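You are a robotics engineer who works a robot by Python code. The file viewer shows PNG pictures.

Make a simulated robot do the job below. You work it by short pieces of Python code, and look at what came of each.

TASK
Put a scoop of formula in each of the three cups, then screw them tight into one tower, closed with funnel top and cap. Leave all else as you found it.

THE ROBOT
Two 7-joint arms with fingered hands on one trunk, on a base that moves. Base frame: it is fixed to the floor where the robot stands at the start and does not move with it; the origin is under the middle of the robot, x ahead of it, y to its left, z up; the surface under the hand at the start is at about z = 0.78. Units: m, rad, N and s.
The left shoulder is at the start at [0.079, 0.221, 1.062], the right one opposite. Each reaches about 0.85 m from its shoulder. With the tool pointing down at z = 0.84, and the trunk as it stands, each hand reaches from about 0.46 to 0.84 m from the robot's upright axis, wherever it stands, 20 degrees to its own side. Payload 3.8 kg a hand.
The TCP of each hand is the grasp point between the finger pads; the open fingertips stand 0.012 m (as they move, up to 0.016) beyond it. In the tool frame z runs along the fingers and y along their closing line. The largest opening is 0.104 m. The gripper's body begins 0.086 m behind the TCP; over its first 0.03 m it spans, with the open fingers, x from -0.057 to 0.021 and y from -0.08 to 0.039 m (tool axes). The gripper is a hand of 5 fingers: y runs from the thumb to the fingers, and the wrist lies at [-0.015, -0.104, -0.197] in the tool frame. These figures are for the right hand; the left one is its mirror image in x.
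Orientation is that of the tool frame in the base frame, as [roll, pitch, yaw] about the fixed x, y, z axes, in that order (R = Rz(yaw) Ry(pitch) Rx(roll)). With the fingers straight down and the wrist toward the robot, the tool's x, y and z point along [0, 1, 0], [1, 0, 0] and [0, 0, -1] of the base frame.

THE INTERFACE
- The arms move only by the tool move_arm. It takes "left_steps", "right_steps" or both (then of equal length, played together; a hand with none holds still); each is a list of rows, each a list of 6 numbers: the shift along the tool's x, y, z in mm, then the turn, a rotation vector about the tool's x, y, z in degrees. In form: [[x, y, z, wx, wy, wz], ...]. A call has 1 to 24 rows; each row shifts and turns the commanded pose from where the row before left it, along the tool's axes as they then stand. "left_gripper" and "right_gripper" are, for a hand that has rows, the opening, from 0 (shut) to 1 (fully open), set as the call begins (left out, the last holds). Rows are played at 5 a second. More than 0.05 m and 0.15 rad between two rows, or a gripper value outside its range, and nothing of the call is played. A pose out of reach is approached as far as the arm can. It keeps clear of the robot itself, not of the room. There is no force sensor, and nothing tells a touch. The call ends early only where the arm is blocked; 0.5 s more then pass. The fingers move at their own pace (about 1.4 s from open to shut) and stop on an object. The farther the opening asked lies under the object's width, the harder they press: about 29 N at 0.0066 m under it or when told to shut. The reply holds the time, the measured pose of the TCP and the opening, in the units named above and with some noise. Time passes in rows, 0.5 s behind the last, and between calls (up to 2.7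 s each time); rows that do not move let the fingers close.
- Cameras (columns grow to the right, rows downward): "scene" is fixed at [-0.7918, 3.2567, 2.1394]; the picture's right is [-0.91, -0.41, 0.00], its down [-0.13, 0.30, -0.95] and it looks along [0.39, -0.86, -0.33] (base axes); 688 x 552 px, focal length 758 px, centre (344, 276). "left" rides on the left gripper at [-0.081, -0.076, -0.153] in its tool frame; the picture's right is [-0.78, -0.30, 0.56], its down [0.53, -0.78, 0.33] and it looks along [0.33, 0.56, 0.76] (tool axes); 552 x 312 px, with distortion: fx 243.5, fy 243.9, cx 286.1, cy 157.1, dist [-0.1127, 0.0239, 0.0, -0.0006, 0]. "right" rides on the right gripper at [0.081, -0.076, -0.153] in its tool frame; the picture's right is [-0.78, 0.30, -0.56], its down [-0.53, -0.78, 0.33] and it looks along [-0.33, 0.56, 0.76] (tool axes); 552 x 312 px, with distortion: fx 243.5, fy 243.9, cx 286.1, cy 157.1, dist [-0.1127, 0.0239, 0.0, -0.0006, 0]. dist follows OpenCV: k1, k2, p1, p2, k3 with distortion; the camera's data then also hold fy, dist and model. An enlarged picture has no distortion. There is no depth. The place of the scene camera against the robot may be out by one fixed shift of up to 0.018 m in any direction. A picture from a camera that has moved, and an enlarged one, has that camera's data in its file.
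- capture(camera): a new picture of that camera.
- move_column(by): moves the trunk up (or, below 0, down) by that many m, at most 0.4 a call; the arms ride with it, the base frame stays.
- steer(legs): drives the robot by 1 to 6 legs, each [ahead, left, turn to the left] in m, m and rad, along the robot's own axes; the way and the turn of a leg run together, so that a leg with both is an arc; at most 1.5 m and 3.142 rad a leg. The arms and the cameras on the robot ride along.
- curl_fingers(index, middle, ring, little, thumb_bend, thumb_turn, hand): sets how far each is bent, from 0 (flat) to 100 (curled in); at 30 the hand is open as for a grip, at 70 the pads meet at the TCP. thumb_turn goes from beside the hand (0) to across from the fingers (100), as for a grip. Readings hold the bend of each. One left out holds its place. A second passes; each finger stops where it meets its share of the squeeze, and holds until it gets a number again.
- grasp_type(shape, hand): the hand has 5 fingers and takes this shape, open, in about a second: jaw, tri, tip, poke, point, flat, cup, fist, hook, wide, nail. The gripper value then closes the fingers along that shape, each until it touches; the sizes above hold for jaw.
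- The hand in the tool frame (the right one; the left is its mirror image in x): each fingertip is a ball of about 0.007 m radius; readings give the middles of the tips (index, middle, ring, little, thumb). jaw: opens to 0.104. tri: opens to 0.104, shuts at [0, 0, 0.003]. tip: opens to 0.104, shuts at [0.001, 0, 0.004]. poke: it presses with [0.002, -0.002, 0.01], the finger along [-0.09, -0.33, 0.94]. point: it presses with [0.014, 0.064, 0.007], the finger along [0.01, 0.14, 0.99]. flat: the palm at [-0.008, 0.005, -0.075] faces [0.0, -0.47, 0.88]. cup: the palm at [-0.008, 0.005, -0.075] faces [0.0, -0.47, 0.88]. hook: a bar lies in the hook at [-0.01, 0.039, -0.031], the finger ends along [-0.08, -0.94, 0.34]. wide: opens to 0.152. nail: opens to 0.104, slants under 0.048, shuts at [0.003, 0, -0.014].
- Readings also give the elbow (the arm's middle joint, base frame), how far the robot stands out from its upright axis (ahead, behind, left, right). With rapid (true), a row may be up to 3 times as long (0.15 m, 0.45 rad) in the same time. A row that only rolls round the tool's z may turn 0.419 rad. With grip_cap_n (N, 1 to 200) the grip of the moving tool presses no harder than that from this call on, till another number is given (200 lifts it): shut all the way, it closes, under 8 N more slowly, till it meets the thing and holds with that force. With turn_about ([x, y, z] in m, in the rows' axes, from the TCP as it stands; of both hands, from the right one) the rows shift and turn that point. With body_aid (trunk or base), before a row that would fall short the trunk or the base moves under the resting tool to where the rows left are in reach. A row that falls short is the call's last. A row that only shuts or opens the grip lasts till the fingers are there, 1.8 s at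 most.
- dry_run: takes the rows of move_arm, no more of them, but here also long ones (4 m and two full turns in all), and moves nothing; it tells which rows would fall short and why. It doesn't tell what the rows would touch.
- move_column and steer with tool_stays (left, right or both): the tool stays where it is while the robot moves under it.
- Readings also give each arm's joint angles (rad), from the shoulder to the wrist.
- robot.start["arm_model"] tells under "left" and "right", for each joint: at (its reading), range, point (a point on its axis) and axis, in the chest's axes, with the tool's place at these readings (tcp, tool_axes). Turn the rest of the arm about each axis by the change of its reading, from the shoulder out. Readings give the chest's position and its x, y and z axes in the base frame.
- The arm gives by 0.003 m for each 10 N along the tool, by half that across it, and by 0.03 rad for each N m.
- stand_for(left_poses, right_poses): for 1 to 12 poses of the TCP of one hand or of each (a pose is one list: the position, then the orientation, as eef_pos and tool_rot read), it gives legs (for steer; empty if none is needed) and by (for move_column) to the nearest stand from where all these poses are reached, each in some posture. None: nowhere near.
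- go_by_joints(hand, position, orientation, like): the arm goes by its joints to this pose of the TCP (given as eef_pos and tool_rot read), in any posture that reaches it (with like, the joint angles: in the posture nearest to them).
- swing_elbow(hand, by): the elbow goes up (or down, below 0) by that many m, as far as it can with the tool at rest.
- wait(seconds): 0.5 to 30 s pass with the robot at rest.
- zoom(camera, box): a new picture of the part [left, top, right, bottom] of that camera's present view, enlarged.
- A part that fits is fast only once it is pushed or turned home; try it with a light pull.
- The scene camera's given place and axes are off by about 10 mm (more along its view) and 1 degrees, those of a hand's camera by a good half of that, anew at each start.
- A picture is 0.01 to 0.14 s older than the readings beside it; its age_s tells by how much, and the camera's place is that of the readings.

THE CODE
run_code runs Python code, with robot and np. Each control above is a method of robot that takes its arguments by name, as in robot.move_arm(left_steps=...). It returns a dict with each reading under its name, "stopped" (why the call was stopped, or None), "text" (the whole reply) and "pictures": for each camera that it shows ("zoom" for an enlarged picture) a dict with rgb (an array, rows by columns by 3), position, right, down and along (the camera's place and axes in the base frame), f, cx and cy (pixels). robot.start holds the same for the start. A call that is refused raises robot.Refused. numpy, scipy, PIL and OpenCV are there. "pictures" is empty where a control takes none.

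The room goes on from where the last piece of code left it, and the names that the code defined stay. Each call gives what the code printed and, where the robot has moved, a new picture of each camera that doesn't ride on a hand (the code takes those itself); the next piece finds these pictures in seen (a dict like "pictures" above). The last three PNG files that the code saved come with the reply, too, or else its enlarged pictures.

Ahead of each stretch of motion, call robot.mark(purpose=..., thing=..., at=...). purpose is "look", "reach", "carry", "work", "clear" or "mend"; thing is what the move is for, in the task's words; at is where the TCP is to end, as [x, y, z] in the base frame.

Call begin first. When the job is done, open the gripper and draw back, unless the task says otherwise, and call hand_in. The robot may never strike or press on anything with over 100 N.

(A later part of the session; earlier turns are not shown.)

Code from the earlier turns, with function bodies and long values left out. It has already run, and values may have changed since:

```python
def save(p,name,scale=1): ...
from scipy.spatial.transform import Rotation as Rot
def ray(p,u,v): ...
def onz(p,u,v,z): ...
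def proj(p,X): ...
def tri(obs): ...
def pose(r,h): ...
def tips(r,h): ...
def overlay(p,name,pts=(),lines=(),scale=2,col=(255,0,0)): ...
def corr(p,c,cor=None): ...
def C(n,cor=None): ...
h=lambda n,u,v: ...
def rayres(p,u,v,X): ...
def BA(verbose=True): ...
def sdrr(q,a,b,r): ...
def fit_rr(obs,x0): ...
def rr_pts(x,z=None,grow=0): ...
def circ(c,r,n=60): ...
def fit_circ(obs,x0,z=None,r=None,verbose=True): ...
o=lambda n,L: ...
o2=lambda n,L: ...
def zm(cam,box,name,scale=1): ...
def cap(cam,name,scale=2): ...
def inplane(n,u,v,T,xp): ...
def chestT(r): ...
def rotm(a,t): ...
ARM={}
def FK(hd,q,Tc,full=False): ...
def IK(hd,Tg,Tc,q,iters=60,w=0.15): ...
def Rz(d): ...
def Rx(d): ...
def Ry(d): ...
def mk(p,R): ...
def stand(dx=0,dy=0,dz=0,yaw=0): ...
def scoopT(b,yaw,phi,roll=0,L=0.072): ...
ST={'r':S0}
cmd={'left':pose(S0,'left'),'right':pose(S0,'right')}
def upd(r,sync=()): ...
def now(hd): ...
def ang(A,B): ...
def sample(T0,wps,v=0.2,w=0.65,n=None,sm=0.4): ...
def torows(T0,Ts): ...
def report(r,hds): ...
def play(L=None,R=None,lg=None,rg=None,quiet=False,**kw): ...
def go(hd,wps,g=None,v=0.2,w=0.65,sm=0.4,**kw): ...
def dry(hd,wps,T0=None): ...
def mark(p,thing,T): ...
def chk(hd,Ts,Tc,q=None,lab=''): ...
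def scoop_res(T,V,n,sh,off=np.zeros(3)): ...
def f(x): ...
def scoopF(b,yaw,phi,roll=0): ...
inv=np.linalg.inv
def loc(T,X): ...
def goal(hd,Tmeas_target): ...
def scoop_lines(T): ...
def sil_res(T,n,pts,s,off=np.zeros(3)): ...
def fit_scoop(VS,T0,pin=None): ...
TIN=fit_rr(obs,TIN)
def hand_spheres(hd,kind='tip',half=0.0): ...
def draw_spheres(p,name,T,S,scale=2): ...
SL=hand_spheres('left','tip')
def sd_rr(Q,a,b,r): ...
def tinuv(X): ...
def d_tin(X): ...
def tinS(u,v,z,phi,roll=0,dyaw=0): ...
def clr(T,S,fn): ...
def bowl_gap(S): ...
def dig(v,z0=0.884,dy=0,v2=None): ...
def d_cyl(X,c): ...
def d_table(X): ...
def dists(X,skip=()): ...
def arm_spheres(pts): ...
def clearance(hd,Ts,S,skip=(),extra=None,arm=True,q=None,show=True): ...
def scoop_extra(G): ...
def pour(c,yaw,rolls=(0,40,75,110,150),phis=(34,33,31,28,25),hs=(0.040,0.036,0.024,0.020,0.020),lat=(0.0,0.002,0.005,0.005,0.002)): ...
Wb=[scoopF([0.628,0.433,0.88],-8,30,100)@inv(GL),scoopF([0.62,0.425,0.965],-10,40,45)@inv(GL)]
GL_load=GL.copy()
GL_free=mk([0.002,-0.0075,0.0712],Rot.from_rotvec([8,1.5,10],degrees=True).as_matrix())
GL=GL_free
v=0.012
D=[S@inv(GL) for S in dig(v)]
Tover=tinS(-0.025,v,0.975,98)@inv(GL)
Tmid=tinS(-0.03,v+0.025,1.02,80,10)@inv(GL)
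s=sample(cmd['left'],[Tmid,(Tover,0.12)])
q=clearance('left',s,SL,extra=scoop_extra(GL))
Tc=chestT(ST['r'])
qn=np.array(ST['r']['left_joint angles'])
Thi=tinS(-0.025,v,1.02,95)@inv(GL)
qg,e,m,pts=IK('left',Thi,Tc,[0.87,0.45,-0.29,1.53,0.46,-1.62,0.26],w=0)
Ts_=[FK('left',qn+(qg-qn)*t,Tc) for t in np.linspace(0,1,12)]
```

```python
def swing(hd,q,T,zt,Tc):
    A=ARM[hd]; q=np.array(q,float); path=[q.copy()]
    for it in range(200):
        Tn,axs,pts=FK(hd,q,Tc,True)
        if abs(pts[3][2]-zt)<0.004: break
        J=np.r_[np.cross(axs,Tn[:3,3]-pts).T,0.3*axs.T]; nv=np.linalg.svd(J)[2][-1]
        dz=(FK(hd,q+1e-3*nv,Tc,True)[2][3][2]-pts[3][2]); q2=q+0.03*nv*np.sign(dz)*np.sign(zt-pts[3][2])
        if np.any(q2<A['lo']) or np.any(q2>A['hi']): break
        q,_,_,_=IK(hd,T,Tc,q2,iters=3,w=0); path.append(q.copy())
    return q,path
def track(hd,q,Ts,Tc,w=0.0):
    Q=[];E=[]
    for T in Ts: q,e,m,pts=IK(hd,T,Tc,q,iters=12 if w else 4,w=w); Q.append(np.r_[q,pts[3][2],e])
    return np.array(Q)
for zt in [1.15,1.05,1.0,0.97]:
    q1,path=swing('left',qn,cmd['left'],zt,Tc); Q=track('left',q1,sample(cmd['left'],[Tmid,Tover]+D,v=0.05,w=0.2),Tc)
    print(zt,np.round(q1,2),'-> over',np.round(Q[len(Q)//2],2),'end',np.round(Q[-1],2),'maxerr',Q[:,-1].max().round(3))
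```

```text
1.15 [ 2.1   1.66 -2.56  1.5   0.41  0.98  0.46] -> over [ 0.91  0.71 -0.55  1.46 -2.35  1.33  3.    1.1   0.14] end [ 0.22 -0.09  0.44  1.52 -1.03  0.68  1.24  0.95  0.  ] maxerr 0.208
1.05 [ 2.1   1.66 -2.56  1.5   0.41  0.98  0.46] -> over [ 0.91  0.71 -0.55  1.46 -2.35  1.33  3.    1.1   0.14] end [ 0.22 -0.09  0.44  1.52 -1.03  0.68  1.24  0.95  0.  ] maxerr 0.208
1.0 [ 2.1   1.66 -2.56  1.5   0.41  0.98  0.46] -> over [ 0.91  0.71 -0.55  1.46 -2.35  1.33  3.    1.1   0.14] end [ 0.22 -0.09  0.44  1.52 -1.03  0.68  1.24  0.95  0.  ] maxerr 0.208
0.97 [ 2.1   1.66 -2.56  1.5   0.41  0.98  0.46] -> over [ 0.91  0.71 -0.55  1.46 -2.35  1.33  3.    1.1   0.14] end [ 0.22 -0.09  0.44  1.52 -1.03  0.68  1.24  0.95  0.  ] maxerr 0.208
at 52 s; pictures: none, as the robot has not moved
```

```python
def minclr(hd,Ts,S,extra=None,skip=()):
    m=9
    for T in Ts:
        A=S if extra is None else np.r_[S,extra]
        X=A[:,:3]@T[:3,:3].T+T[:3,3]; m=min(m,min((d-A[:,3]).min() for d in dists(X,skip).values()))
    return m
res=[]
for ph in [45,60,75,90]:
  for z in [1.03,1.07]:
    for u in [-0.03,-0.08]:
      for seed in ([0.87,0.45,-0.29,1.53,0.46,-1.62,0.26],[0.6,0.9,-0.4,1.53,1.0,-1.0,0.0],[0.4,0.5,-0.1,1.7,0.45,-0.6,0.15]):
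        Tg=tinS(u,v,z,ph,0)@inv(GL); qg,e,m,pts=IK('left',Tg,Tc,seed,w=0,iters=15)
        Ts_=[FK('left',qn+(qg-qn)*t,Tc) for t in np.linspace(0,1,14)]
        B=np.array([(T@GL)[:3,3] for T in Ts_]); L_=np.linalg.norm(np.diff(B,axis=0),axis=1).sum()
        res.append((round(minclr('left',Ts_,SL,scoop_extra(GL))*1000),ph,z,u,round(L_,2),np.round(qg,2)))
for x in sorted(res,key=lambda a:-a[0])[:24]: print(x)
```

```text
(26, 75, 1.07, -0.08, np.float64(0.25), array([ 0.47,  1.16, -0.11,  2.08,  0.94, -1.08,  0.54]))
(22, 60, 1.07, -0.03, np.float64(0.26), array([ 0.32,  0.58,  0.15,  2.08,  0.65, -1.03,  0.18]))
(19, 60, 1.07, -0.03, np.float64(0.25), array([ 0.3 ,  0.68,  0.11,  2.08,  0.67, -0.97,  0.27]))
(14, 60, 1.07, -0.03, np.float64(0.23), array([ 0.28,  1.04, -0.04,  2.08,  0.69, -0.77,  0.6 ]))
(14, 75, 1.03, -0.08, np.float64(0.25), array([ 0.35,  0.63,  0.14,  2.09,  0.69, -1.31,  0.2 ]))
(13, 75, 1.07, -0.08, np.float64(0.28), array([ 0.46,  0.76,  0.09,  2.08,  0.78, -1.35,  0.29]))
(12, 75, 1.03, -0.08, np.float64(0.22), array([ 0.33,  1.16, -0.09,  2.09,  0.88, -0.98,  0.56]))
(11, 75, 1.03, -0.08, np.float64(0.25), array([ 0.34,  0.75,  0.1 ,  2.09,  0.74, -1.25,  0.28]))
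(9, 60, 1.07, -0.08, np.float64(0.26), array([ 0.14,  0.6 ,  0.31,  2.23,  0.73, -1.05,  0.18]))
(9, 75, 1.07, -0.08, np.float64(0.29), array([ 0.48,  0.63,  0.14,  2.08,  0.71, -1.43,  0.21]))
(6, 60, 1.07, -0.08, np.float64(0.25), array([ 0.09,  0.74,  0.29,  2.23,  0.75, -0.96,  0.29]))
(5, 75, 1.03, -0.03, np.float64(0.25), array([ 0.59,  0.96, -0.27,  1.92,  0.8 , -1.05,  0.46]))
(4, 75, 1.07, -0.03, np.float64(0.28), array([ 0.7 ,  0.96, -0.28,  1.91,  0.85, -1.14,  0.45]))
(3, 90, 1.07, -0.08, np.float64(0.33), array([ 0.89,  0.94, -0.36,  1.84,  0.96, -1.47,  0.4 ]))
(1, 60, 1.03, -0.03, np.float64(0.23), array([ 0.22,  0.58,  0.14,  2.06,  0.64, -0.91,  0.17]))
(0, 60, 1.07, -0.08, np.float64(0.22), array([-0.12,  1.14,  0.3 ,  2.23,  0.73, -0.7 ,  0.67]))
(0, 75, 1.07, -0.03, np.float64(0.3), array([ 0.64,  0.68, -0.05,  1.91,  0.7 , -1.32,  0.26]))
(-1, 45, 1.07, -0.03, np.float64(0.24), array([ 0.05,  0.55,  0.23,  2.14,  0.68, -0.6 ,  0.13]))
(-1, 60, 1.03, -0.03, np.float64(0.22), array([ 0.21,  0.67,  0.11,  2.06,  0.64, -0.86,  0.25]))
(-2, 45, 1.07, -0.08, np.float64(0.25), array([-0.14,  0.53,  0.39,  2.28,  0.79, -0.6 ,  0.07]))
(-2, 75, 1.07, -0.03, np.float64(0.3), array([ 0.63,  0.58,  0.01,  1.91,  0.64, -1.38,  0.18]))
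(-3, 75, 1.03, -0.03, np.float64(0.27), array([ 0.52,  0.67, -0.04,  1.92,  0.67, -1.23,  0.25]))
(-3, 90, 1.07, -0.03, np.float64(0.38), array([ 0.92,  0.52, -0.15,  1.64,  0.61, -1.63,  0.15]))
(-4, 45, 1.03, -0.08, np.float64(0.22), array([-0.24,  0.56,  0.35,  2.23,  0.78, -0.44,  0.06]))
at 52 s; pictures: none, as the robot has not moved
```

```python
T1=scoopF([0.635,0.375,1.065],-12,48,25)@inv(GL)
Q=track('left',qn,sample(cmd['left'],[T1],v=0.03,w=0.1),Tc); q1=Q[-1,:7]; print(np.round(Q[-1],2))
dry('left',[T1])
res=[]
for ph in [60,75,90]:
  for z in [1.03,1.06]:
    for u in [-0.025,-0.06]:
      for seed in ([0.87,0.45,-0.29,1.53,0.46,-1.62,0.26],[0.6,0.9,-0.4,1.53,1.0,-1.0,0.0]):
        Tg=tinS(u,v,z,ph,0)@inv(GL); qg,e,m,pts=IK('left',Tg,Tc,seed,w=0,iters=15)
        Ts_=[FK('left',q1+(qg-q1)*t,Tc) for t in np.linspace(0,1,14)]
        B=np.array([(T@GL)[:3,3] for T in Ts_]); L_=np.linalg.norm(np.diff(B,axis=0),axis=1).sum()
        res.append((round(minclr('left',Ts_,SL,scoop_extra(GL))*1000),ph,z,u,round(L_,2),np.round(qg,2)))
for x in sorted(res,key=lambda a:-a[0])[:14]: print(x)
```

```text
[ 0.15  2.09 -0.67  2.    1.38  0.66  0.26  1.37  0.  ]
left dry: every row is in reach
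left fingertips at the last pose, as now bent (base frame): [[0.59, 0.382, 1.119], [0.546, 0.408, 1.156], [0.547, 0.425, 1.162], [0.547, 0.438, 1.166], [0.584, 0.388, 1.112]]
(68, 90, 1.06, -0.025, np.float64(0.21), array([ 0.91,  0.52, -0.16,  1.63,  0.6 , -1.6 ,  0.14]))
(52, 90, 1.06, -0.06, np.float64(0.18), array([ 0.82,  0.57, -0.09,  1.77,  0.65, -1.65,  0.17]))
(49, 90, 1.06, -0.025, np.float64(0.2), array([ 1.02,  0.79, -0.46,  1.63,  0.86, -1.43,  0.33]))
(47, 90, 1.03, -0.025, np.float64(0.2), array([ 0.83,  0.53, -0.15,  1.65,  0.6 , -1.54,  0.15]))
(46, 75, 1.06, -0.025, np.float64(0.16), array([ 0.62,  0.58, -0.  ,  1.89,  0.63, -1.35,  0.18]))
(44, 60, 1.06, -0.025, np.float64(0.22), array([ 0.31,  0.58,  0.14,  2.06,  0.64, -1.  ,  0.18]))
(44, 90, 1.06, -0.06, np.float64(0.16), array([ 0.92,  0.89, -0.4 ,  1.77,  0.91, -1.45,  0.38]))
(42, 75, 1.06, -0.06, np.float64(0.18), array([ 0.51,  0.62,  0.08,  2.02,  0.68, -1.38,  0.2 ]))
(41, 60, 1.06, -0.06, np.float64(0.26), array([ 0.19,  0.59,  0.24,  2.17,  0.69, -1.02,  0.18]))
(40, 90, 1.03, -0.06, np.float64(0.17), array([ 0.73,  0.58, -0.09,  1.79,  0.64, -1.59,  0.17]))
(38, 75, 1.03, -0.025, np.float64(0.16), array([ 0.54,  0.58, -0.  ,  1.9 ,  0.62, -1.27,  0.18]))
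(38, 75, 1.06, -0.025, np.float64(0.14), array([ 0.69,  0.94, -0.29,  1.89,  0.83, -1.12,  0.45]))
(37, 60, 1.03, -0.025, np.float64(0.22), array([ 0.24,  0.57,  0.13,  2.05,  0.63, -0.91,  0.17]))
(37, 75, 1.06, -0.06, np.float64(0.13), array([ 0.55,  1.07, -0.19,  2.02,  0.89, -1.09,  0.51]))
at 52 s; pictures: scene
```

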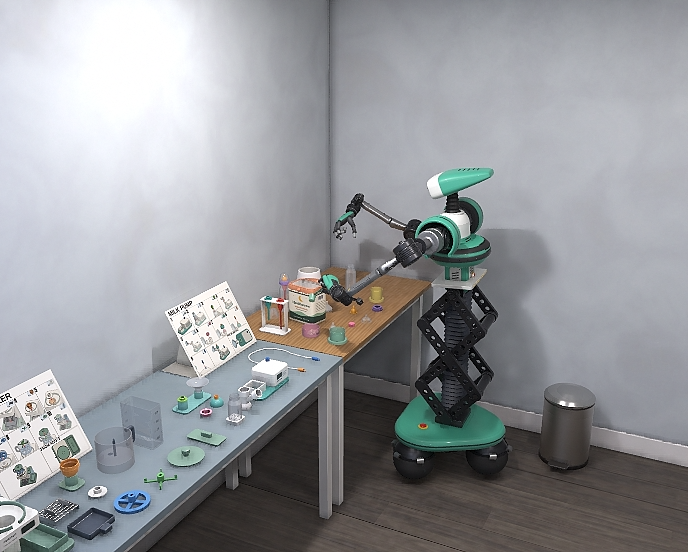

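```python
def rpy(T): return [float(a) for a in Rot.from_matrix(T[:3,:3]).as_euler('xyz')]
def joints_to(hd,T,like):
    r=robot.go_by_joints(hand=hd,position=[float(a) for a in T[:3,3]],orientation=rpy(T),like=[float(a) for a in like]); upd(r); cmd[hd]=T.copy(); report(r,[hd]); return r
T1=scoopF([0.625,0.39,1.055],-10,40,40)@inv(GL)
Thi=tinS(-0.025,v,1.06,92,0)@inv(GL)
mark('carry','scoop',Thi)
r=go('left',[T1])
q1=np.array(r['left_joint angles']); qg,e,m,pts=IK('left',Thi,Tc,[0.87,0.45,-0.29,1.53,0.46,-1.62,0.26],w=0,iters=15)
Ts_=[FK('left',q1+(qg-q1)*t,Tc) for t in np.linspace(0,1,14)]; c_=minclr('left',Ts_,SL,scoop_extra(GL)); print(c_)
if c_>0.04:
    r=joints_to('left',Thi,qg)
    dry('left',[Tover]+D)
    zm('left',[235,130,440,300],'l14a',2); TL=now('left'); overlay(C('l14a'),'l14a.png',lines=scoop_lines(TL@GL)+[rr_pts(TIN),rr_pts(TIN,0.902,0.002)])
```

```text
left t 53.8 pos [0.5693 0.4029 1.1008] err mm [-1.   1.5  1. ] rot err [ 0.2 -0.  -0.2] w 0.0008 q [ 0.1   2.04 -0.73  1.89  1.15  0.9   0.17] elb [0.14 0.49 1.35]
0.051183695838616025
Traceback (most recent call last):
  File "code53", line 12, in <module>
    r=joints_to('left',Thi,qg)
  File "code53", line 4, in joints_to
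    r=robot.go_by_joints(hand=hd,position=[float(a) for a in T[:3,3]],orientation=rpy(T),like=[float(a) for a in like]); upd(r); cmd[hd]=T.copy(); report(r,[hd]); return r
Refused: it found no way there; nothing moved
at 54 s; pictures: scene
```

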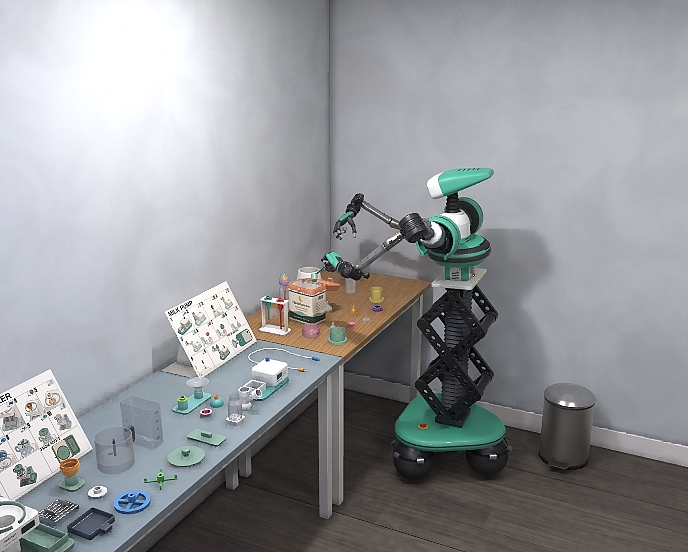

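```python
def jeval(hd,q1,qg,S,extra):
    Ts_=[FK(hd,q1+(qg-q1)*t,Tc) for t in np.linspace(0,1,16)]; B=np.array([T[:3,3] for T in Ts_])
    d=B[-1]-B[0]; t=np.clip((B-B[0])@d/(d@d),0,1); dev=np.linalg.norm(B-B[0]-t[:,None]*d,axis=1).max()
    return round(minclr(hd,Ts_,S,extra)*1000),round(1000*(min(B[0,2],B[-1,2])-B[:,2].min())),round(1000*dev)
print(jeval('left',q1,qg,SL,scoop_extra(GL)))
res=[]
for ph in [45,60,75,90]:
  for z in [1.03,1.06,1.09]:
    for u in [-0.025,-0.06]:
      for seed in ([0.87,0.45,-0.29,1.53,0.46,-1.62,0.26],[0.6,0.9,-0.4,1.53,1.0,-1.0,0.0],[0.6,1.2,-0.4,1.9,1.0,-0.6,0.4]):
        Tg=tinS(u,v,z,ph,0)@inv(GL); qg,e,m,pts=IK('left',Tg,Tc,seed,w=0,iters=15)
        res.append((jeval('left',q1,qg,SL,scoop_extra(GL)),ph,z,u,np.round(qg,2),Tg))
for x in sorted([a for a in res if a[0][0]>=30],key=lambda a:a[0][1])[:20]: print(x[:5])
```

```text
(51, 23, 96)
((48, 16, 52), 75, 1.09, -0.06, array([ 0.76,  1.21, -0.39,  2.  ,  0.99, -1.05,  0.58]))
((61, 16, 98), 90, 1.09, -0.025, array([ 0.99,  0.51, -0.16,  1.6 ,  0.61, -1.66,  0.14]))
((50, 19, 58), 75, 1.09, -0.025, array([ 0.88,  1.07, -0.47,  1.88,  0.93, -1.09,  0.52]))
((43, 19, 57), 75, 1.09, -0.06, array([ 0.65,  1.06, -0.2 ,  2.  ,  0.93, -1.16,  0.49]))
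((62, 19, 88), 90, 1.09, -0.06, array([ 0.9 ,  0.56, -0.1 ,  1.74,  0.65, -1.71,  0.17]))
((49, 20, 56), 75, 1.09, -0.025, array([ 0.71,  0.57, -0.01,  1.88,  0.64, -1.42,  0.18]))
((48, 20, 59), 75, 1.09, -0.025, array([ 0.78,  0.93, -0.3 ,  1.88,  0.86, -1.19,  0.43]))
((40, 21, 63), 75, 1.09, -0.06, array([ 0.61,  0.61,  0.07,  2.  ,  0.69, -1.46,  0.2 ]))
((48, 22, 101), 90, 1.09, -0.025, array([ 1.1 ,  0.77, -0.46,  1.6 ,  0.87, -1.49,  0.32]))
((55, 22, 88), 90, 1.09, -0.06, array([ 1.01,  0.87, -0.41,  1.74,  0.93, -1.51,  0.37]))
((55, 22, 88), 90, 1.09, -0.06, array([ 1.11,  0.98, -0.57,  1.74,  1.03, -1.42,  0.43]))
((38, 23, 58), 60, 1.09, -0.025, array([ 0.39,  0.58,  0.14,  2.06,  0.65, -1.08,  0.19]))
((52, 23, 89), 90, 1.06, -0.025, array([ 0.91,  0.52, -0.16,  1.63,  0.6 , -1.6 ,  0.14]))
((32, 24, 57), 60, 1.09, -0.025, array([ 0.37,  1.04, -0.07,  2.06,  0.72, -0.81,  0.58]))
((33, 24, 52), 60, 1.09, -0.025, array([ 0.46,  1.25, -0.26,  2.06,  0.7 , -0.69,  0.8 ]))
((37, 24, 69), 60, 1.09, -0.06, array([ 0.28,  0.59,  0.25,  2.18,  0.7 , -1.11,  0.19]))
((38, 25, 68), 45, 1.09, -0.025, array([ 0.12,  0.54,  0.23,  2.14,  0.67, -0.66,  0.14]))
((32, 25, 69), 60, 1.09, -0.06, array([ 0.11,  1.15,  0.14,  2.18,  0.76, -0.76,  0.66]))
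((44, 25, 101), 90, 1.09, -0.025, array([ 1.18,  0.87, -0.63,  1.6 ,  0.98, -1.41,  0.38]))
((36, 26, 89), 45, 1.09, -0.06, array([-0.01,  0.54,  0.34,  2.24,  0.74, -0.67,  0.11]))
at 54 s; pictures: none, as the robot has not moved
```

```python
cands=[a for a in res if a[0][0]>=37 and a[3]==-0.025 and a[4][1]<1.0]
cands.sort(key=lambda a:(a[2],-a[1],a[4][1]))
ok=False
for a in cands:
    try:
        mark('carry','scoop',a[5]); r=joints_to('left',a[5],a[4]); print('ok',a[:5]); ok=True; break
    except robot.Refused as e: print(a[:4],e)
```

```text
((41, 32, 80), 90, 1.03, -0.025) it found no way there; nothing moved
((52, 23, 89), 90, 1.06, -0.025) it found no way there; nothing moved
((37, 33, 93), 90, 1.06, -0.025) it found no way there; nothing moved
left t 56.9 pos [0.6796 0.2946 1.1286] err mm [-0.8 -1.3  0.1] rot err [ 0.1  0.1 -0.2] w 0.0008 q [ 0.9   1.16 -0.63  1.89  0.92 -0.94  0.61] elb [0.23 0.48 1.17]
ok ((37, 26, 45), 75, 1.06, -0.025, array([ 0.62,  0.58, -0.  ,  1.89,  0.63, -1.35,  0.18]))
at 57 s; pictures: scene
```

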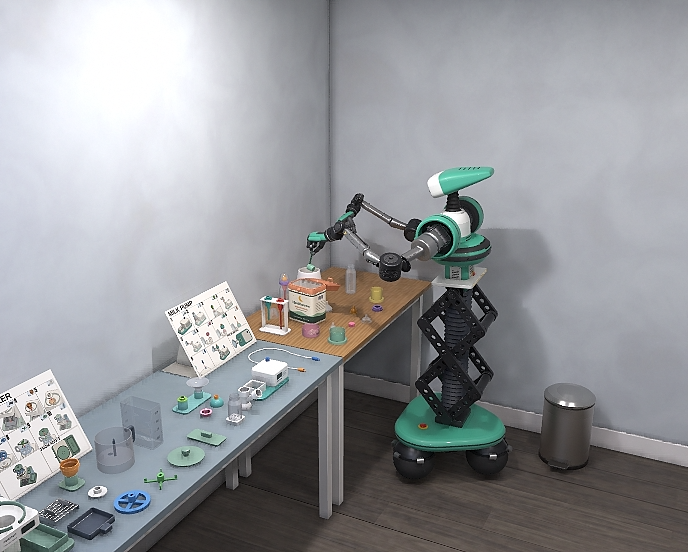

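```python
qn=np.array(ST['r']['left_joint angles'])
def pour(c,yaw,rolls=(0,40,75,110,145),phis=(34,33,31,28,25),hs=(0.038,0.034,0.023,0.019,0.019),lat=(0.0,0.004,0.008,0.008,0.005),fw=0.004):
    return [scoopF(list(np.array(c[:2])+Rz(yaw)[:2,:2]@[fw,l])+[c[2]+hh_],yaw,ph,ro) for ro,ph,hh_,l in zip(rolls,phis,hs,lat)]
GREEN=fit_circ(o('s_green',[(217,193),(470,193),(343,143),(343,241),(260,229),(430,228),(260,157),(425,156)])+o('z8',[(222,69),(260,80),(295,125),(305,175),(292,225),(180,85),(155,115)])+o2('l12a',[(286,330),(310,240),(390,186),(470,200),(560,280),(615,380),(630,480),(590,570),(510,603),(420,575),(330,470)]),[0.49,0.45,0.84,0.035])
def route_green(yaw):
    Pg=[S@inv(GL_load) for S in pour(GREEN,yaw)]
    return [tinS(0.02,v+0.01,1.02,22)@inv(GL_load),scoopF([0.60,0.39,1.01],yaw,25)@inv(GL_load),scoopF([0.505,0.443,0.94],yaw,30)@inv(GL_load)],Pg
for yaw in [-15,-30]:
    Wg,Pg=route_green(yaw)
    allW=[Tover]+D+Wg+Pg+Pg[-2::-1][:3]
    Q=track('left',qn,allW if 0 else sample(cmd['left'],allW,v=0.03,w=0.1),Tc)
    print(np.round(Q[::len(Q)//16],2))
    dry('left',allW[:19])
zm('left',[235,130,440,300],'l14a',2); TL=now('left'); overlay(C('l14a'),'l14a.png',lines=scoop_lines(TL@GL)+[rr_pts(TIN),rr_pts(TIN,0.902,0.002)])
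```

```text
[0.4883 0.4493 0.8343 0.0359] [-0.2  0.2  4.1 -5.1 -4.  -3.1  2.7  2.7  0.3  0.4  0.7  1.3  0.2  0.1 -0.2 -1.5 -0.7  0.4  0.8  0.1  0.5  1.  -0.2 -1.5 -2.5 -4.3]
[[ 0.91  1.16 -0.63  1.89  0.93 -0.96  0.6   1.17  0.  ]
 [ 1.08  0.85 -0.82  1.48  0.95 -1.24  0.39  1.14  0.  ]
 [ 0.74  0.94 -0.77  1.61  0.66 -0.67  0.62  1.1   0.  ]
 [ 0.27  0.73 -0.31  1.65  0.01 -0.2   0.88  1.02  0.  ]
 [ 0.12  0.33  0.04  1.55 -0.15  0.38  0.71  0.96  0.  ]
 [-0.18  0.51  0.24  1.76 -0.08  0.53  0.84  0.99  0.  ]
 [-0.59  0.54  0.52  1.81 -0.03  0.75  0.95  1.03  0.  ]
 [-0.66  0.54  0.5   1.54 -0.07  1.    0.92  1.04  0.  ]
 [-0.55  0.73  0.45  1.31 -0.24  1.32  0.75  1.05  0.  ]
 [-0.42  0.9   0.37  1.17 -0.44  1.54  0.51  1.07  0.  ]
 [-0.39  1.02  0.32  1.17 -0.66  1.6   0.24  1.09  0.  ]
 [-0.52  1.11  0.42  1.36 -0.9   1.51  0.02  1.12  0.  ]
 [-0.73  1.09  0.63  1.65 -1.23  1.36 -0.08  1.13  0.  ]
 [-0.64  1.11  0.54  1.5  -1.06  1.43 -0.04  1.13  0.  ]
 [-0.44  1.08  0.35  1.25 -0.77  1.56  0.12  1.11  0.  ]
 [-0.38  0.97  0.33  1.14 -0.55  1.59  0.37  1.08  0.  ]
 [-0.49  0.82  0.41  1.23 -0.33  1.44  0.64  1.06  0.  ]]
left dry: every row is in reach
left fingertips at the last pose, as now bent (base frame): [[0.43, 0.469, 0.88], [0.39, 0.482, 0.927], [0.388, 0.471, 0.942], [0.387, 0.464, 0.952], [0.437, 0.473, 0.888]]
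[[ 0.91  1.16 -0.63  1.89  0.93 -0.96  0.6   1.17  0.  ]
 [ 1.08  0.85 -0.82  1.48  0.95 -1.24  0.39  1.14  0.  ]
 [ 0.74  0.94 -0.77  1.61  0.66 -0.67  0.62  1.1   0.  ]
 [ 0.27  0.73 -0.31  1.65  0.01 -0.2   0.88  1.02  0.  ]
 [ 0.12  0.34  0.04  1.55 -0.15  0.38  0.71  0.96  0.  ]
 [-0.14  0.63  0.19  1.65 -0.06  0.64  0.94  1.    0.  ]
 [-0.48  0.79  0.43  1.54 -0.01  1.03  1.12  1.05  0.  ]
 [-0.53  0.76  0.39  1.26 -0.08  1.28  1.06  1.05  0.  ]
 [-0.22  0.89  0.22  0.93 -0.29  1.66  0.83  1.06  0.  ]
 [ 0.11  0.97  0.01  0.69 -0.58  1.94  0.5   1.07  0.  ]
 [ 0.23  1.04 -0.1   0.72 -0.84  1.98  0.13  1.09  0.  ]
 [ 0.03  1.16 -0.04  1.03 -0.98  1.8  -0.16  1.12  0.  ]
 [-0.47  1.24  0.35  1.41 -1.15  1.53 -0.35  1.15  0.  ]
 [-0.26  1.26  0.13  1.25 -1.02  1.62 -0.3   1.15  0.  ]
 [ 0.13  1.11 -0.1   0.89 -0.91  1.89 -0.05  1.11  0.  ]
 [ 0.23  1.   -0.1   0.65 -0.74  2.    0.27  1.08  0.  ]
 [-0.03  0.95  0.08  0.78 -0.43  1.84  0.64  1.07  0.  ]]
left dry: every row is in reach
left fingertips at the last pose, as now bent (base frame): [[0.437, 0.484, 0.88], [0.402, 0.507, 0.927], [0.397, 0.497, 0.942], [0.394, 0.489, 0.952], [0.445, 0.486, 0.888]]
at 57 s; pictures: scene, l14a.png
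```

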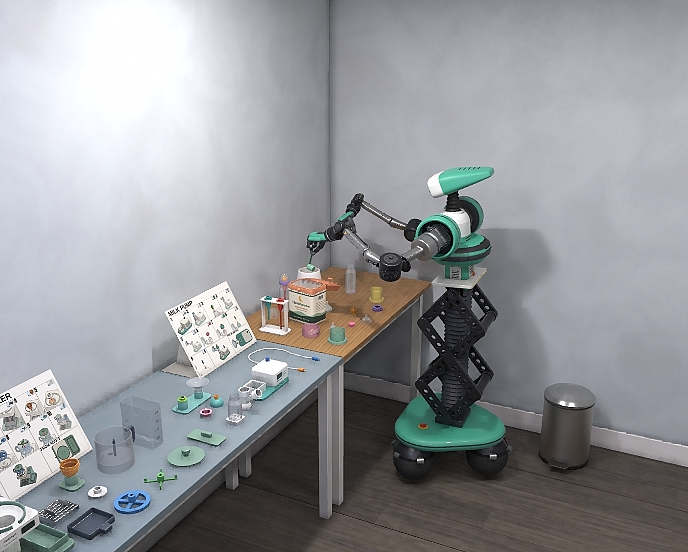

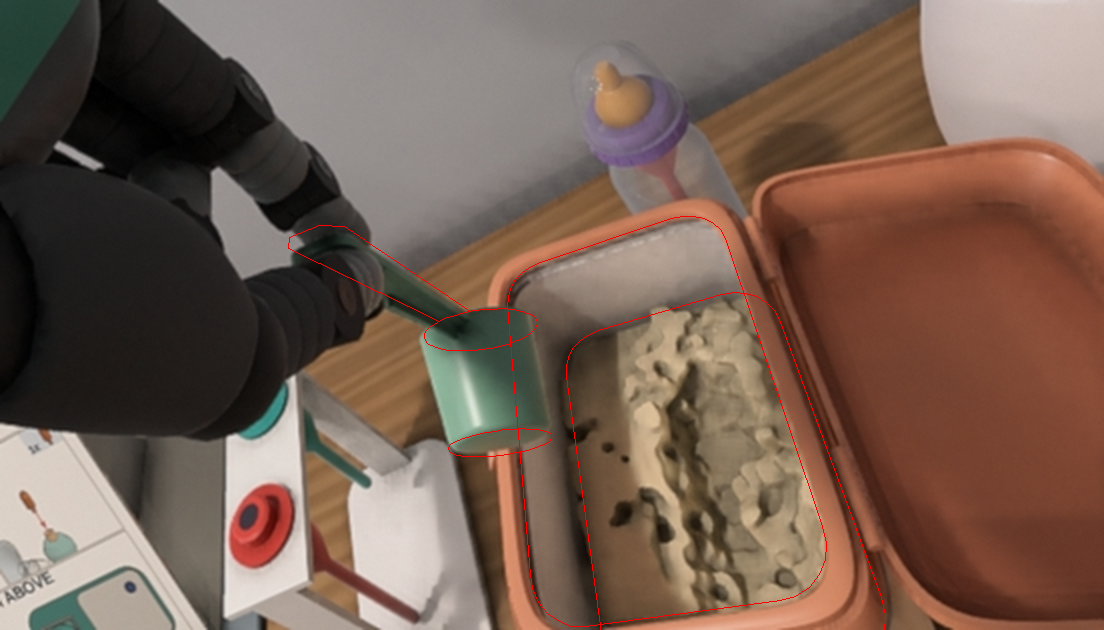

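```python
for v1,v2,dy in [(0.02,0.022,0),(0.014,0.025,10),(0.016,0.025,15)]:
    D=[S@inv(GL) for S in dig(v1,0.884,dy,v2)]
    Tover=tinS(-0.025,v1,0.975,98,0,dy)@inv(GL)
    clearance('left',sample(Tover,D,v=0.05,w=0.4),SL); print([round(bowl_gap(T@GL)*1000) for T in [Tover]+D])
    Wg,Pg=route_green(-12); dry('left',[Tover]+D+Wg+Pg)
```

```text
72:tin/h0 66:tin/h0 57:tin/h0 48:tin/h0 40:tin/h0 32:tin/h0 25:tin/h0 21:tin/h0 18:tin/h1 17:tin/h2 16:tin/h2 15:tin/h3 14:tin/h30 11:tin/h30 8:tin/h30 7:tin/h30 8:tin/h30 7:tin/h53 5:tin/h53 5:tin/h53 5:tin/h53 6:tin/h53 7:tin/h53 9:tin/h53 13:tin/h53 17:tin/h53 18:tin/h53 | margin 0.72 err 0.000
[10, 10, 10, 9, 9, 8, 8, 8, 8, 8, 8]
left dry: every row is in reach
left fingertips at the last pose, as now bent (base frame): [[0.429, 0.466, 0.88], [0.388, 0.477, 0.927], [0.387, 0.466, 0.942], [0.386, 0.458, 0.952], [0.435, 0.47, 0.888]]
74:tin/h0 67:tin/h0 58:tin/h0 50:tin/h0 41:tin/h0 34:tin/h0 28:tin/h0 23:tin/h0 21:tin/h1 18:tin/h2 17:tin/h3 17:tin/h3 15:tin/h29 12:tin/h30 10:tin/h30 9:tin/h30 9:tin/h30 9:tin/h54 7:tin/h53 6:tin/h53 5:tin/h53 6:tin/h53 7:tin/h53 9:tin/h53 13:tin/h53 17:tin/h53 18:tin/h53 | margin 0.16 err 0.000
[13, 10, 15, 12, 8, 6, 5, 5, 5, 5, 6]
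left dry: every row is in reach
left fingertips at the last pose, as now bent (base frame): [[0.429, 0.466, 0.88], [0.388, 0.477, 0.927], [0.387, 0.466, 0.942], [0.386, 0.458, 0.952], [0.435, 0.471, 0.888]]
72:tin/h0 66:tin/h0 57:tin/h0 48:tin/h0 40:tin/h0 32:tin/h0 25:tin/h0 21:tin/h0 18:tin/h1 16:tin/h2 16:tin/h3 16:tin/h3 15:tin/h28 13:tin/h28 12:tin/h29 12:tin/h29 12:tin/h54 10:tin/h54 9:tin/h54 7:tin/h53 6:tin/h53 6:tin/h53 7:tin/h53 9:tin/h53 13:tin/h53 17:tin/h53 18:tin/h53 | margin 0.45 err 0.000
[12, 10, 13, 11, 8, 6, 5, 5, 5, 5, 6]
left dry: every row is in reach
left fingertips at the last pose, as now bent (base frame): [[0.429, 0.466, 0.88], [0.388, 0.477, 0.927], [0.387, 0.466, 0.942], [0.386, 0.458, 0.952], [0.435, 0.471, 0.888]]
at 57 s; pictures: scene
```

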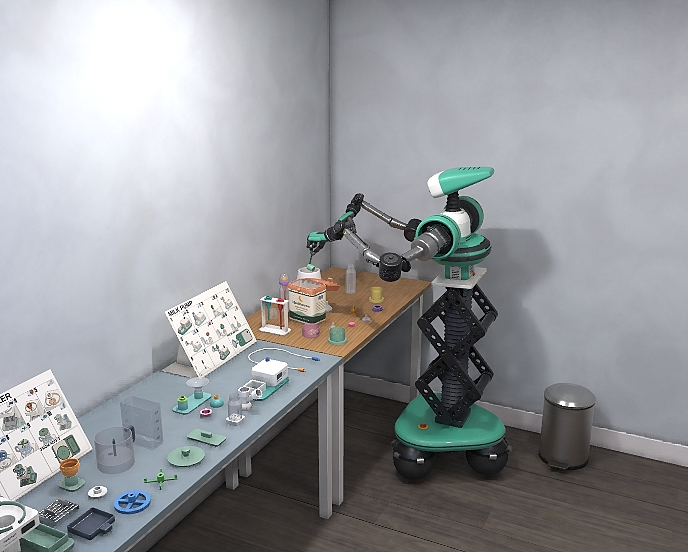

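```python
v=0.019
D=[S@inv(GL) for S in dig(v,0.883,0,0.02)]
Tover=tinS(-0.025,v,0.985,96)@inv(GL)
mark('work','scoop of formula',D[-1])
s1=sample(cmd['left'],[(Tover,0.15),(D[0],0.1),(D[1],0.035,0.3)],sm=0.3)
s=sample(cmd['left'],[(Tover,0.15),(D[0],0.1)]+[(d,0.038,0.32) for d in D[1:7]]+[(d,0.06,0.4) for d in D[7:]],sm=0.3); print(len(s))
r=play(L=s)
print(r['left_fingertips'])
zm('right',[235,70,315,125],'r15',2); zm('left',[265,185,385,280],'l15',2); zm('scene',[285,258,325,293],'s15',1)
```

```text
30
left t 64.0 pos [0.7011 0.2991 1.0145] err mm [-0.6  0.3 -0.4] rot err [0.1 0.  0.1] w 0.001 q [ 0.13  0.32  0.06  1.48 -0.12  0.5   0.68] elb [0.17 0.31 0.97]
[[-0.0012, 0.0059, 0.0042], [0.008, -0.0017, -0.0583], [0.0257, -0.0039, -0.0657], [0.0375, -0.0049, -0.0714], [0.0005, -0.0054, 0.0023]]
at 65 s; pictures: scene, r15.png, l15.png, s15.png
```

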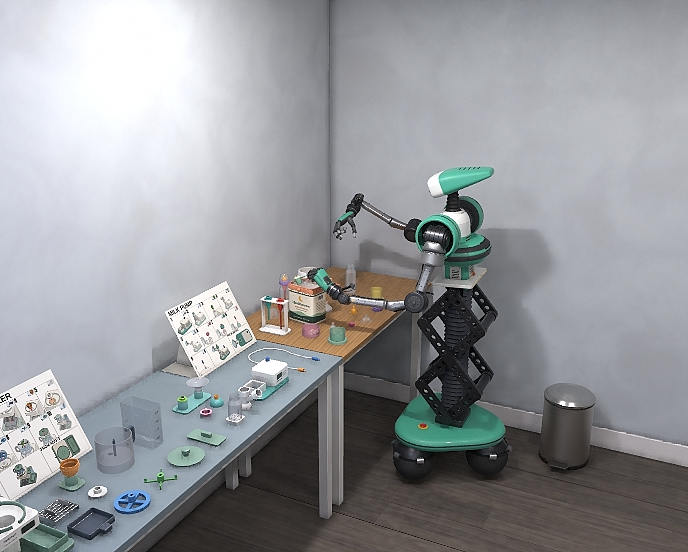

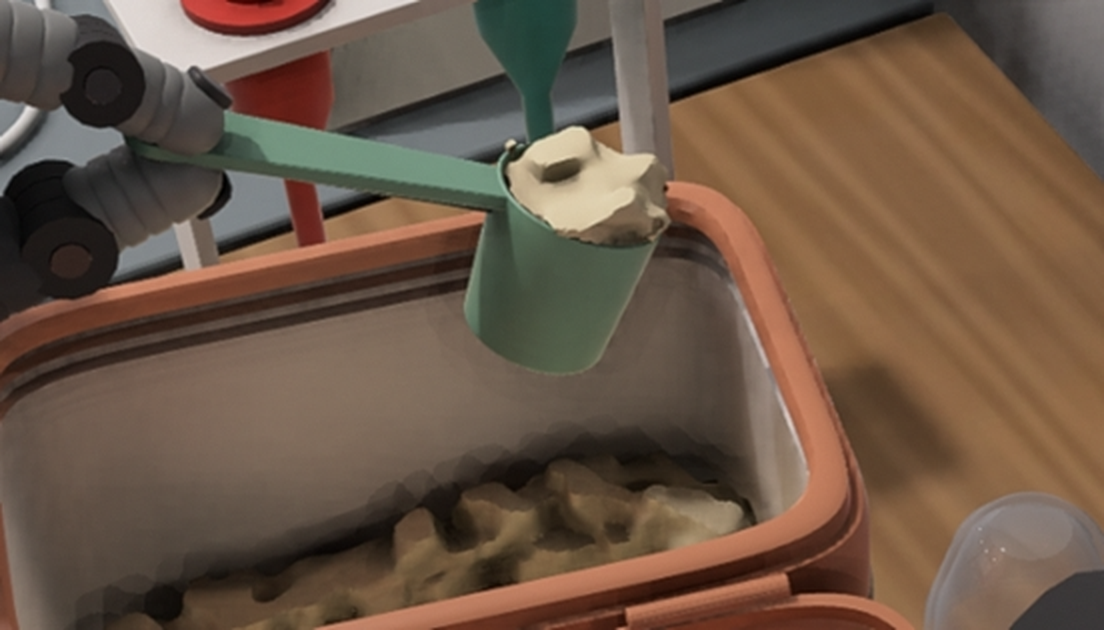

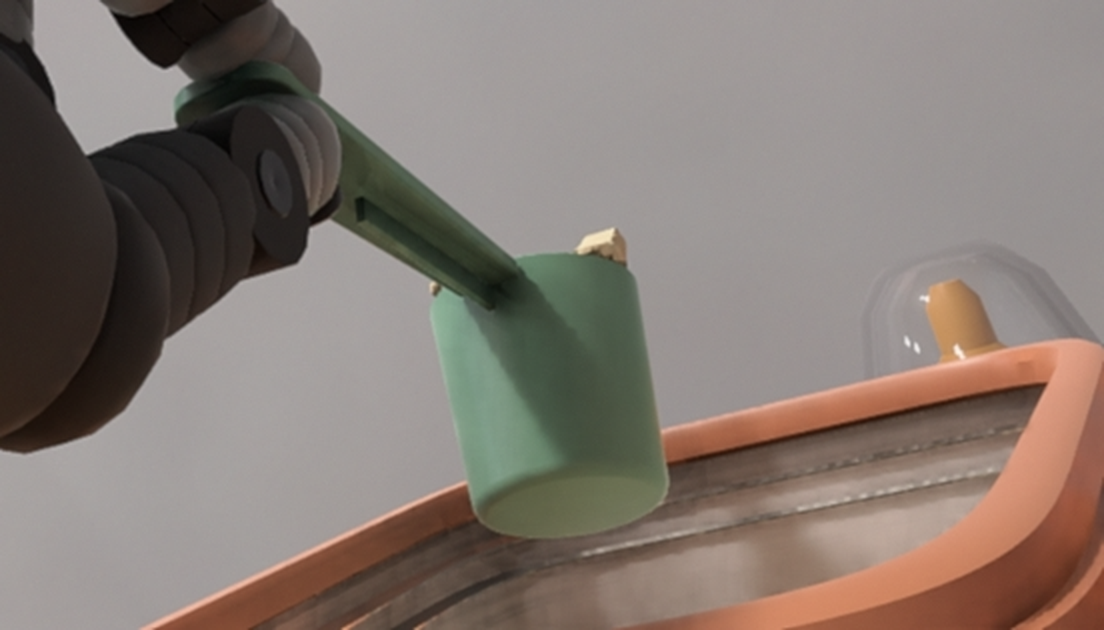

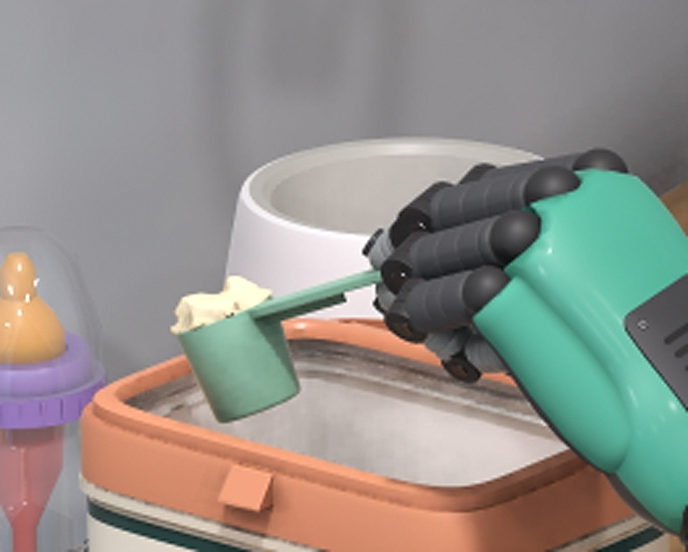

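```python
def refit(VS,G0):
    TL=now('left'); tl=tips(ST['r'],'left'); pc=(tl[0]+tl[4])/2
    Ts=fit_scoop(VS,TL@G0,pin=(pc,np.array([-0.001,-0.0013,-0.0693]),np.array([0.002,0.001,0.002])))
    G2=inv(TL)@Ts; print(G2[:3,3],Rot.from_matrix(G2[:3,:3]).as_rotvec(degrees=True),'pinch in scoop',loc(Ts,pc)); return G2
GL_load=refit({'l15':dict(sil=[(431,310),(450,405),(474,510),(505,532),(555,539),(615,526),(668,487),(652,375),(635,278),(610,261),(565,254)],s=2),
 'r15':dict(sil=[(483,225),(464,305),(472,335),(515,362),(560,375),(596,362),(625,305),(655,245)],j1=(499,165),j2=(508,197),s=2),
 's15':dict(sil=[(178,340),(195,378),(215,416),(255,416),(299,392),(290,350)],s=1)},GL_load)
GL=GL_load
GREEN=np.array([0.488,0.448,0.8365,0.0355])
Wg,Pg=route_green(-12)
s=sample(cmd['left'],Wg+[(Pg[0],0.08)],v=0.12,sm=0.6); q=clearance('left',s,SL,extra=scoop_extra(GL)); clearance('left',sample(Pg[0],Pg[1:],w=0.65)[::2],SL,q=q)
mark('carry','scoop of formula',Pg[0])
r=play(L=s)
zm('left',[245,175,405,300],'l16',2); zm('scene',[312,305,362,350],'s16',1)
TL=now('left'); overlay(C('l16'),'l16.png',lines=scoop_lines(TL@GL)+[circ(GREEN,GREEN[3])]); overlay(C('s16'),'s16.png',lines=scoop_lines(TL@GL)+[circ(GREEN,GREEN[3])],scale=1)
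```

```text
rms 0.8237205967329536 offs [ 0.0003  0.001   0.0008 -0.0008 -0.0008 -0.0026 -0.      0.0002 -0.0006]
[ 0.0029 -0.0134  0.0714] [14.5004  2.049   6.9036] pinch in scoop [-0.0002 -0.0037 -0.0695]
13:tin/o90 14:tin/o91 17:tin/o103 21:tin/o104 21:tin/o105 19:tin/o105 19:tin/o106 30:tin/o94 50:tin/o94 69:tin/o82 85:tin/o82 102:tin/o82 108:green/o104 91:green/o105 76:green/o105 61:green/o105 45:green/o105 28:green/o105 15:green/o105 7:green/o105 4:green/o105 | margin 0.47 err 0.000
60:green/h45 59:green/h45 58:green/h45 56:green/h45 53:green/h45 50:green/h45 49:green/h45 47:green/h0 45:green/h0 44:green/h0 43:green/h0 | margin 0.41 err 0.000
left t 69.4 pos [0.4311 0.4596 0.9106] err mm [ 0.6 -0.8 -0.5] rot err [-0.   0.1 -0.1] w 0.001 q [-0.67  0.46  0.49  1.58 -0.03  0.95  0.84] elb [-0.03  0.36  1.03]
at 69 s; pictures: scene, l16.png, s16.png
```

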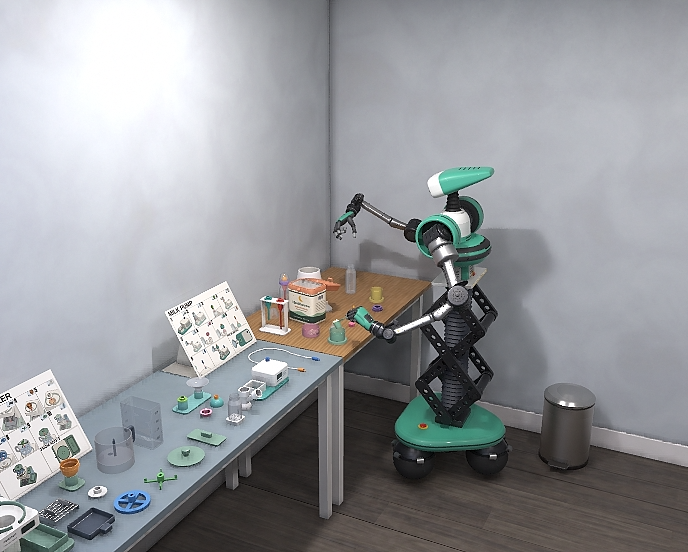

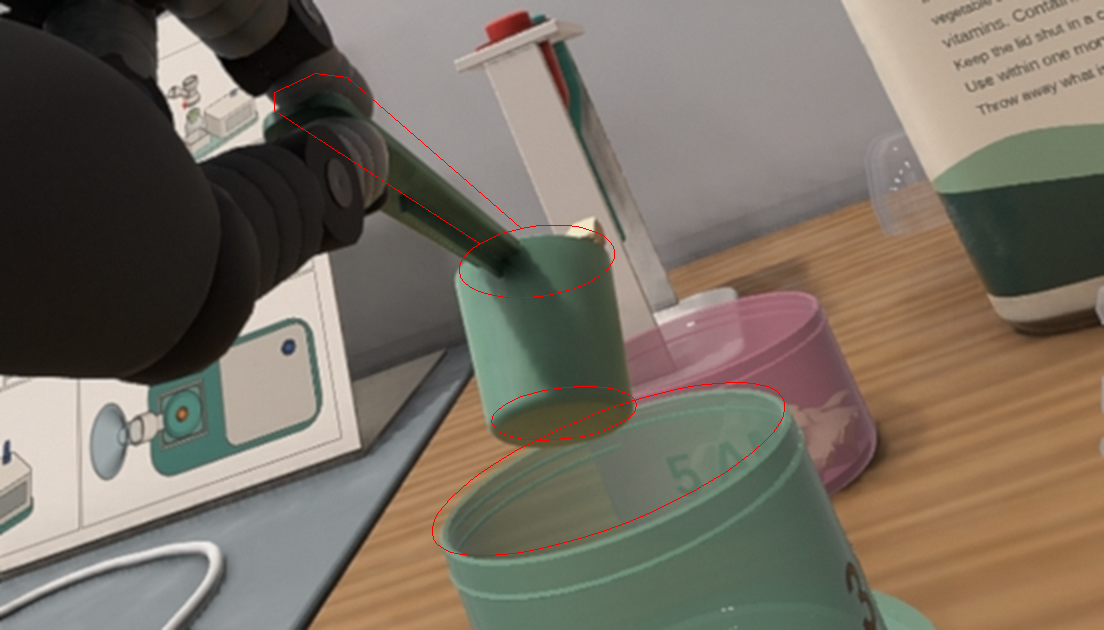

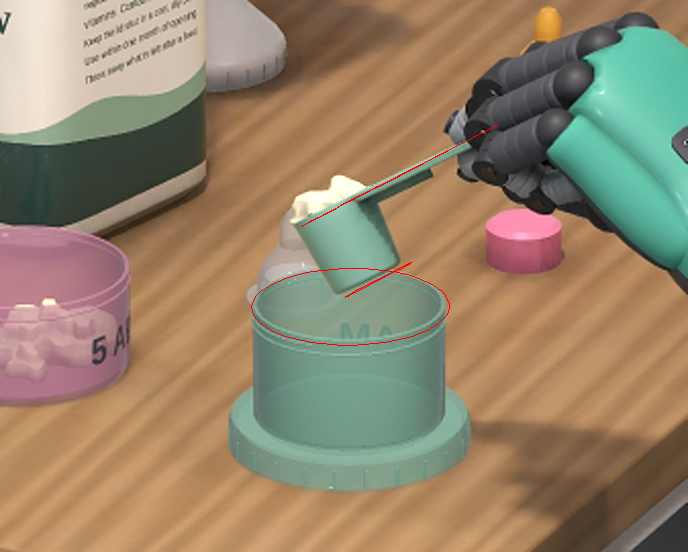

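```python
mark('work','scoop of formula into green cup',Pg[-1])
s=sample(cmd['left'],Pg[1:],w=0.6,sm=0.4); print(len(s))
r=play(L=s)
cap('left','l17'); zm('scene',[312,305,362,350],'s17',1); zm('left',[275,140,400,260],'l17a',2)
```

```text
24
left t 74.6 pos [0.4308 0.4677 0.8897] err mm [-0.  -0.2 -0.1] rot err [-0.2 -0.1  0.1] w 0.0 q [-0.79  1.09  0.66  1.7  -1.28  1.31 -0.08] elb [0.04 0.49 1.15]
at 75 s; pictures: scene, l17.png, s17.png, l17a.png
```

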